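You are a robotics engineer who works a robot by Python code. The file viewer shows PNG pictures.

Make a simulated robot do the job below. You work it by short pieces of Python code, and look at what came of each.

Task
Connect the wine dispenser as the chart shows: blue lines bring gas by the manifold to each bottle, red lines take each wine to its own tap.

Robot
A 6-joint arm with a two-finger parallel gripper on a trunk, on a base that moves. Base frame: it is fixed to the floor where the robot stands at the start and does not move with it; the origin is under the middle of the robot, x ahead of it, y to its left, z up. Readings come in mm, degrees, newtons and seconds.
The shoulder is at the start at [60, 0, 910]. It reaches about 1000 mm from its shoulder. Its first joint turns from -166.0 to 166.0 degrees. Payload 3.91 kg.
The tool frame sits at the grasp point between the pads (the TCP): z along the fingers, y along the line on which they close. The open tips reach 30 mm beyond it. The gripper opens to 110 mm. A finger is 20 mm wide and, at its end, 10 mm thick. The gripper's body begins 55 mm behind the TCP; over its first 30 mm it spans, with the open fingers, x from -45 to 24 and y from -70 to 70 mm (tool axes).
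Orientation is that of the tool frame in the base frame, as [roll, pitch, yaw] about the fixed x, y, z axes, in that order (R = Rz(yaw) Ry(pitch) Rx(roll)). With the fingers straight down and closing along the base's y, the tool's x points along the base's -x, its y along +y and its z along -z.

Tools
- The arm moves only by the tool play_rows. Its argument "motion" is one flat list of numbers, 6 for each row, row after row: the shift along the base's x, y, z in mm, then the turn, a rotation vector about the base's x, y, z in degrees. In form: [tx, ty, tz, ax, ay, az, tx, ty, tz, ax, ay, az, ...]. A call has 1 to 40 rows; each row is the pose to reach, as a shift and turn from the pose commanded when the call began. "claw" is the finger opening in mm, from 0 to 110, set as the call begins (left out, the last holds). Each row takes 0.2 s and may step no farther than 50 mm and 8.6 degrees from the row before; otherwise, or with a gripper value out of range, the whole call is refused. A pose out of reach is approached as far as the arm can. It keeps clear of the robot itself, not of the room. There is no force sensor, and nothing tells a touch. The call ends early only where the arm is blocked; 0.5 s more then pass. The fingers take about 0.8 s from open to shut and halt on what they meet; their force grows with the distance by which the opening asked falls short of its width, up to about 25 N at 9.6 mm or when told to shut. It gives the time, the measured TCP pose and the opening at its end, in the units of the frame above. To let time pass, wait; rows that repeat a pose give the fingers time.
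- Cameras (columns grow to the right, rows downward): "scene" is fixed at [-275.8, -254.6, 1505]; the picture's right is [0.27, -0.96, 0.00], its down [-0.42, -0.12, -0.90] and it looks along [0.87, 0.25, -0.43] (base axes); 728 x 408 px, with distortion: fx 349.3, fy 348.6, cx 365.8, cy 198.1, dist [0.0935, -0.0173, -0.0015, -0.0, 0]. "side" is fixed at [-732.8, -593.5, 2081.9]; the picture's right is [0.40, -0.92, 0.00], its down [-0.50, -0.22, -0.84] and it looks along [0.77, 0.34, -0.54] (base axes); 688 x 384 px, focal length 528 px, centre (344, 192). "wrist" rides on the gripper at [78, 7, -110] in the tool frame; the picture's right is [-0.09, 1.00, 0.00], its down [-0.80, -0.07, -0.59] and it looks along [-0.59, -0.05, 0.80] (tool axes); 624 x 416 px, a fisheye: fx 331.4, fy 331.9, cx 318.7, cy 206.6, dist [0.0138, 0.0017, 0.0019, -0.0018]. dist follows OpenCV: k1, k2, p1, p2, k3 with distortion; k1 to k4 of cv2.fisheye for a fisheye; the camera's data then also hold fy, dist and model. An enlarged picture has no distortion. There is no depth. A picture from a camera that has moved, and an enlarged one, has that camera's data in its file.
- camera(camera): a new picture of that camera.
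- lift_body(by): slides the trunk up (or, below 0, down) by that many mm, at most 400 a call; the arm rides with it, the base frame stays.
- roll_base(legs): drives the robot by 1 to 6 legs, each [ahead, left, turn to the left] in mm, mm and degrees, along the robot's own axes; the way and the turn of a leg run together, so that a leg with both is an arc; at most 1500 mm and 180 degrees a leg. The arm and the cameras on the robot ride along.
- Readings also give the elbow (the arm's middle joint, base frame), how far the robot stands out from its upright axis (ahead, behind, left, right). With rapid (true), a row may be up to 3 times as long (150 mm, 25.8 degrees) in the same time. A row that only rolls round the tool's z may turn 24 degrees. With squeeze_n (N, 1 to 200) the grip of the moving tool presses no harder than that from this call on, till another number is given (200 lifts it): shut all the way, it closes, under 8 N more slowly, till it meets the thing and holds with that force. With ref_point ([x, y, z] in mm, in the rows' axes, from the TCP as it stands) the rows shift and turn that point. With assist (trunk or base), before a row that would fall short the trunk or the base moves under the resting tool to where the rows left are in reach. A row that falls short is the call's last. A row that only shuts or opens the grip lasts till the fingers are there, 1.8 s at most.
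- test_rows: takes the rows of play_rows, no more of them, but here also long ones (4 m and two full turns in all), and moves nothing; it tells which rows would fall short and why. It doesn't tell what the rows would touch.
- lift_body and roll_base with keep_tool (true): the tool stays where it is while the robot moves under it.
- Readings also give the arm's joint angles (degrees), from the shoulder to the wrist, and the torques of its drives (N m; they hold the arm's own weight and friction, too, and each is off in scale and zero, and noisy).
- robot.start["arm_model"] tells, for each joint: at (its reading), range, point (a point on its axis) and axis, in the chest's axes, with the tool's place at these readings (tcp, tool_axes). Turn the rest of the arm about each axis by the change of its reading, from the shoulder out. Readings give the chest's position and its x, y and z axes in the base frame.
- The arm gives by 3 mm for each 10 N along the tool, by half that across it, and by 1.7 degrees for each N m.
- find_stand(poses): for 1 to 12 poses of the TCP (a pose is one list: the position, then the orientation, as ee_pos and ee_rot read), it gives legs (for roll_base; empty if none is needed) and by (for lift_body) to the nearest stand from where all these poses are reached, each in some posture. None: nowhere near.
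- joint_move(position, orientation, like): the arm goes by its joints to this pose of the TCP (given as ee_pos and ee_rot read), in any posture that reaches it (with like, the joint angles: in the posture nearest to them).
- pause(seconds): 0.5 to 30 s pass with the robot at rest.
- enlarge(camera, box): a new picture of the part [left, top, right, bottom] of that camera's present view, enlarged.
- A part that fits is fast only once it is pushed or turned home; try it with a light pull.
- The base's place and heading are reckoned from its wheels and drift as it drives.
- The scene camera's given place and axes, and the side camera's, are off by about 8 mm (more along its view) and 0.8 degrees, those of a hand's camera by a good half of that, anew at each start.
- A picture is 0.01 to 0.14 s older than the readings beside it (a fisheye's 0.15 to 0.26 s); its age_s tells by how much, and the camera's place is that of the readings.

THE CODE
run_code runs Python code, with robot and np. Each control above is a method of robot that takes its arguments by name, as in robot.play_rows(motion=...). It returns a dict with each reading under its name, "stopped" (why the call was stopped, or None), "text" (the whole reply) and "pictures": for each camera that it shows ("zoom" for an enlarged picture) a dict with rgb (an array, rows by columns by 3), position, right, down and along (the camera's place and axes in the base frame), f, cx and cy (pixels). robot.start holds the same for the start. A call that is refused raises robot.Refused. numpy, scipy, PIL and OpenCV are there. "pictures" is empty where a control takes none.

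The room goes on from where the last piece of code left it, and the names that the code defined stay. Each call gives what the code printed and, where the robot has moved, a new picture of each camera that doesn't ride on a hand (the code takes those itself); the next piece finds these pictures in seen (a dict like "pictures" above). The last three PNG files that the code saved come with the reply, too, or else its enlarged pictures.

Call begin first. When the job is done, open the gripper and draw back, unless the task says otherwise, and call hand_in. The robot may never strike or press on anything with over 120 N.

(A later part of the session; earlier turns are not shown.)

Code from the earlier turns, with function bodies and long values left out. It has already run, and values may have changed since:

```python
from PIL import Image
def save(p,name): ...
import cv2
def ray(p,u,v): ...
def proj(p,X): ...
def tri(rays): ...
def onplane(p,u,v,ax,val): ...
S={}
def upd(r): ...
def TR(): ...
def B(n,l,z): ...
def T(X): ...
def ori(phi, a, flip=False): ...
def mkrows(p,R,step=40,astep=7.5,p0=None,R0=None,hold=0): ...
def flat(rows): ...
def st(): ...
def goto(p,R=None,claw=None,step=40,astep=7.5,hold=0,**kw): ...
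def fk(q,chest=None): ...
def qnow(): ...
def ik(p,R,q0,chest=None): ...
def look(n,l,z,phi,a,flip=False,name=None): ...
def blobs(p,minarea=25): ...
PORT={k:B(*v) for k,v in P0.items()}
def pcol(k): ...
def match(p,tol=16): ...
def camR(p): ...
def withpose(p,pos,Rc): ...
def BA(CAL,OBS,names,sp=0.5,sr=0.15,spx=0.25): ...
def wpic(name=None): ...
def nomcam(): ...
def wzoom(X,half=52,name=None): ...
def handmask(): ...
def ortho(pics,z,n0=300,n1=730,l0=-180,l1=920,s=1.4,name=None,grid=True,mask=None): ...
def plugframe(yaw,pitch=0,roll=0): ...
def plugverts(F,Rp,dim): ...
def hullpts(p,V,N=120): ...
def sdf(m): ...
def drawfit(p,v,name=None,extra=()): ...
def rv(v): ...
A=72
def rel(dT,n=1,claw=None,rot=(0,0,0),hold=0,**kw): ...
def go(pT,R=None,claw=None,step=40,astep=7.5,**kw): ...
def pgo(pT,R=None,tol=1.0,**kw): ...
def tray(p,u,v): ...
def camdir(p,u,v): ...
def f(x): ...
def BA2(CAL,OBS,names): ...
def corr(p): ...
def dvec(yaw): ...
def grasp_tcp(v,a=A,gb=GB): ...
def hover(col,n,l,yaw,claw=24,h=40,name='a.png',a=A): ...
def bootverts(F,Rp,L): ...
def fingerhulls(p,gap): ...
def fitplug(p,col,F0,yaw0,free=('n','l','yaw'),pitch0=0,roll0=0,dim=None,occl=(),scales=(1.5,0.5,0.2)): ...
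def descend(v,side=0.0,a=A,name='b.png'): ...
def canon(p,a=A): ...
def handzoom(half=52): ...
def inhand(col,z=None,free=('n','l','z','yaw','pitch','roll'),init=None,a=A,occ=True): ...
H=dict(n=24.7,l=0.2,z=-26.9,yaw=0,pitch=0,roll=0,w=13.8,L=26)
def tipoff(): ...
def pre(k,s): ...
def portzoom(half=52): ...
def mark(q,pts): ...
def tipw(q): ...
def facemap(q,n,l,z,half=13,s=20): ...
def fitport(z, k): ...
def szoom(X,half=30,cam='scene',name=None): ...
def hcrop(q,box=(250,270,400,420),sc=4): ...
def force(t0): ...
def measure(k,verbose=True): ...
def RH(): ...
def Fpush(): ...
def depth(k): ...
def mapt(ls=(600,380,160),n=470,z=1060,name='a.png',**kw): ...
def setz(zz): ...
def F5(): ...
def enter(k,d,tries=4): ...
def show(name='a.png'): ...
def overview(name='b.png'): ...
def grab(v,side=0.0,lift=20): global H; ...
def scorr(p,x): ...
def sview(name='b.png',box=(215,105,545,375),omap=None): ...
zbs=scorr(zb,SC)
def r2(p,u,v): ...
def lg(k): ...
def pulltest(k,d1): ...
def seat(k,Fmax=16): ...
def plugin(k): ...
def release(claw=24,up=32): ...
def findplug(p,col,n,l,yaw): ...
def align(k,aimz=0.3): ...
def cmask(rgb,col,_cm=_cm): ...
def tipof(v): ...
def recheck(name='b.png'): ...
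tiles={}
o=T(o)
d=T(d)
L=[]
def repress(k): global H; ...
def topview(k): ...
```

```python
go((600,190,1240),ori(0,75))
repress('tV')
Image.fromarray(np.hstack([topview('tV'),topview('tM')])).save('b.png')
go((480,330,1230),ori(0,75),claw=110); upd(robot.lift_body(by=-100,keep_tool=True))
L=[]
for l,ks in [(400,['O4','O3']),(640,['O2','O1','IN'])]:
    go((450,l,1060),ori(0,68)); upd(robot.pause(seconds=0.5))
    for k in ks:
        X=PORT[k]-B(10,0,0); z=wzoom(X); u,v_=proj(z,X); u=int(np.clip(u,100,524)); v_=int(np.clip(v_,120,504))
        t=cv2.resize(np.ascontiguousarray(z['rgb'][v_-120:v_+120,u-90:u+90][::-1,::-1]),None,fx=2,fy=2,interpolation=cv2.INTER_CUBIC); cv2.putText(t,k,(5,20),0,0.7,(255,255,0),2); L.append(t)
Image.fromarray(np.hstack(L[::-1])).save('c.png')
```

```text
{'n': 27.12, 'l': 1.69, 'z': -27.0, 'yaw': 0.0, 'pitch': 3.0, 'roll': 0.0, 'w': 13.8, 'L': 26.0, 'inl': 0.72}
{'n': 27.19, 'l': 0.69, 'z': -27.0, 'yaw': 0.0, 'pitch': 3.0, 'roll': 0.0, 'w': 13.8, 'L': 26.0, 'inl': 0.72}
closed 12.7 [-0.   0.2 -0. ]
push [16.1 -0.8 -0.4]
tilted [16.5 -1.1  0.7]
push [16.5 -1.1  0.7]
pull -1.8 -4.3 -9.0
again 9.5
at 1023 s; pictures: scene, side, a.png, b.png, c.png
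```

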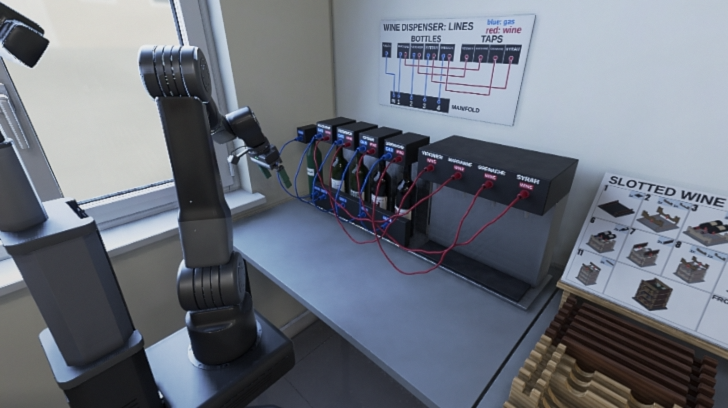

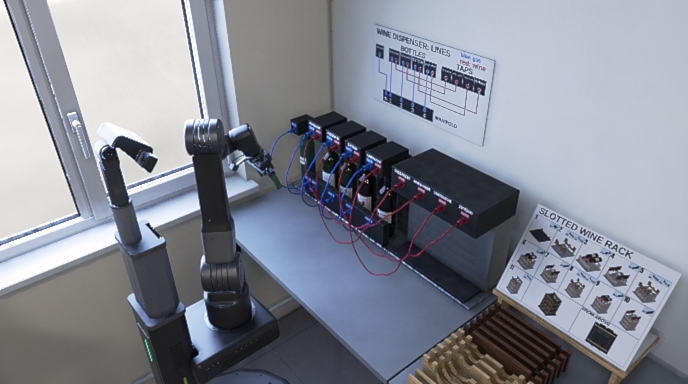

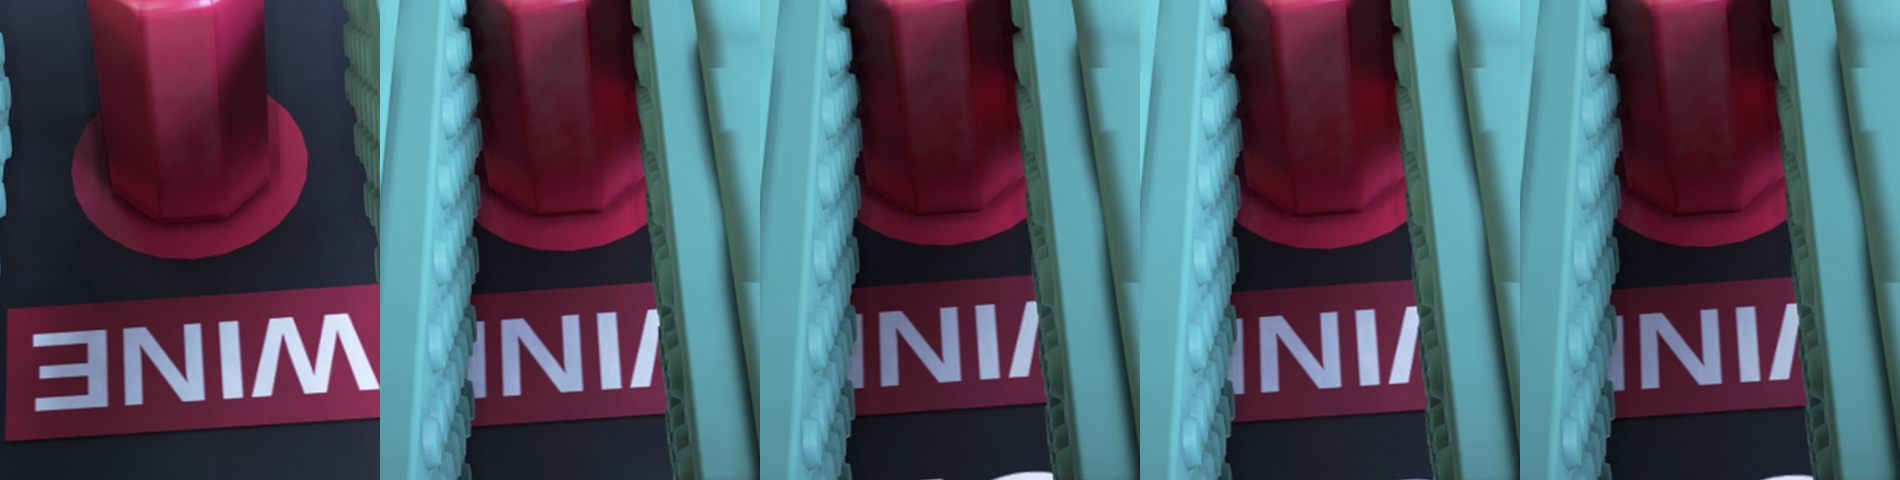

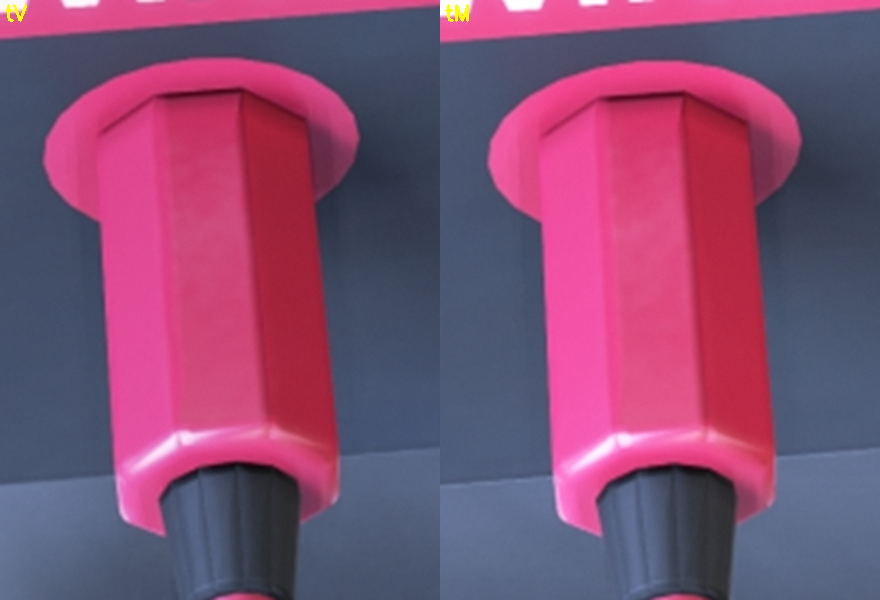

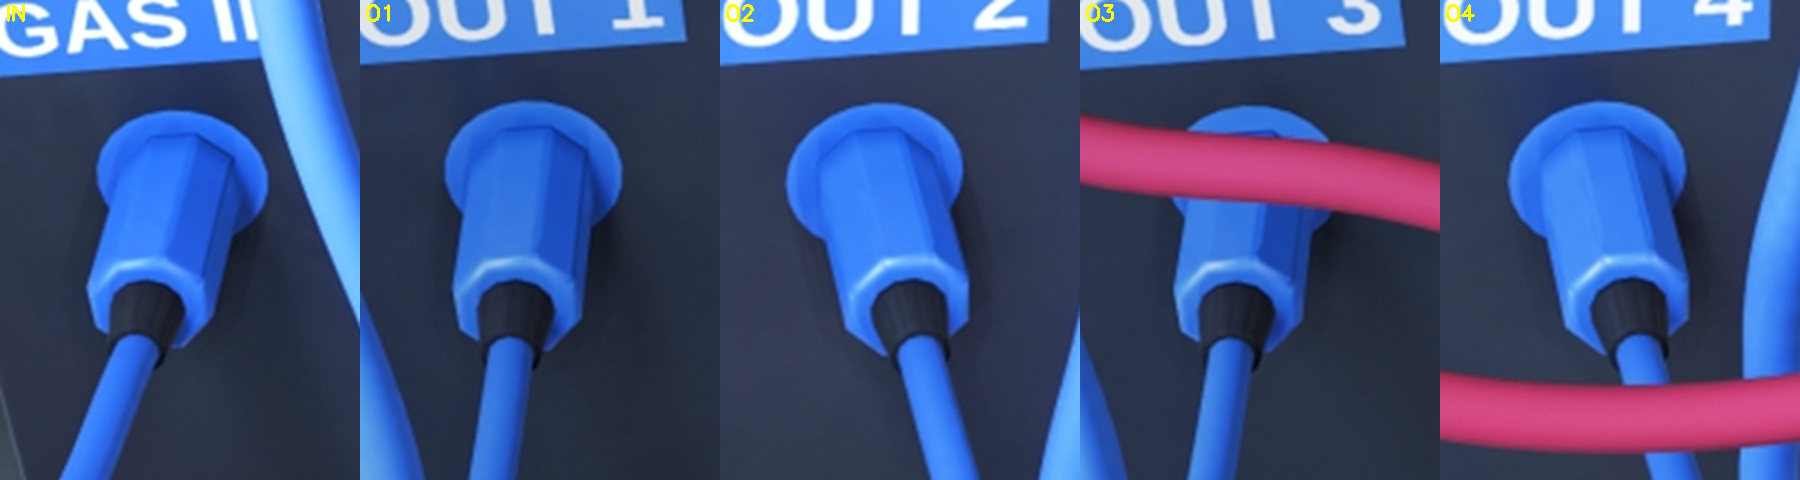

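```python
go((350,600,1100),ori(0,85),claw=110); upd(robot.pause(seconds=5)); st()
sview('a.png',box=(270,110,550,290)); sview('b.png',box=(370,5,545,135))
p=robot.enlarge(camera='side',box=[260,100,520,300])['pictures']['zoom']; save(p,'c.png')
```

```text
T [ 350.   604.2 1104. ] gap 109.8 j [-56.3, 6.5, 0.0, 94.7, -4.3, 76.1, 58.7] stop None t 1029.4
at 1029 s; pictures: scene, side, a.png, b.png, c.png
```

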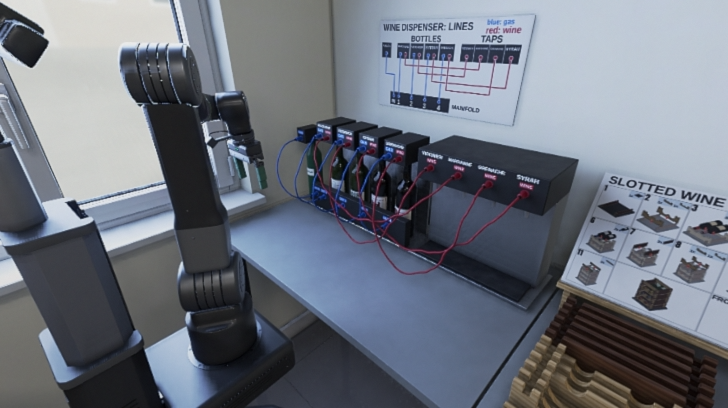

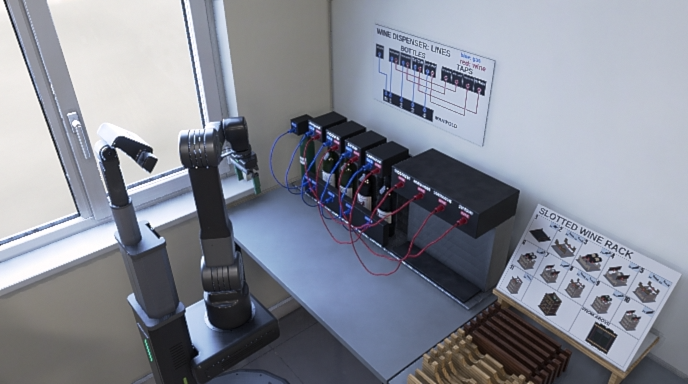

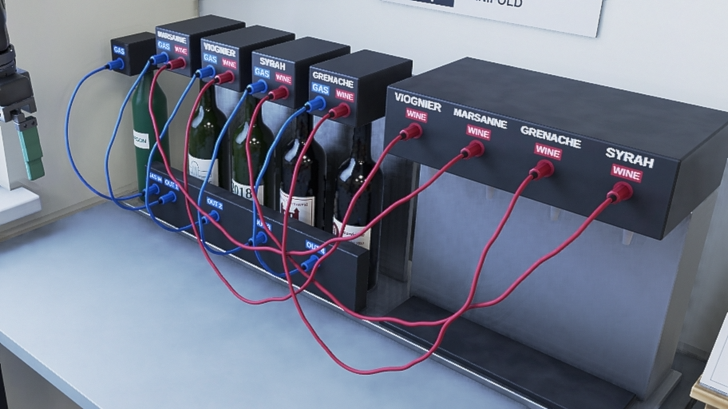

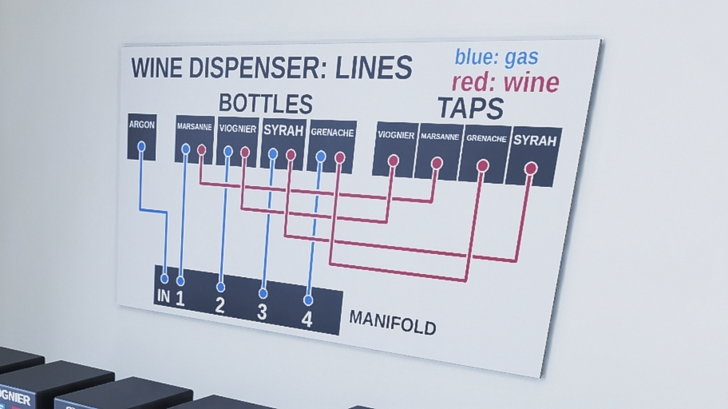

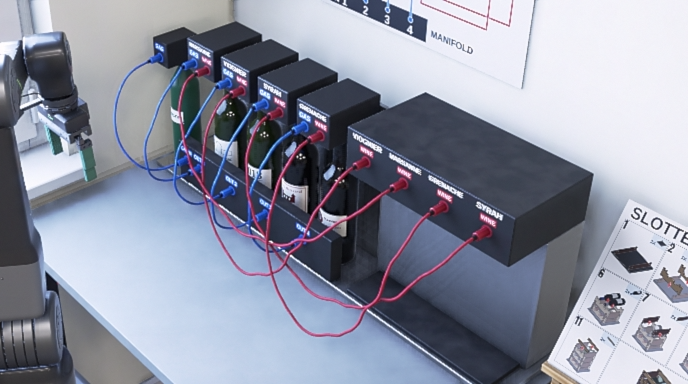

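Request:
hand_in()

```text
Handed in.
```

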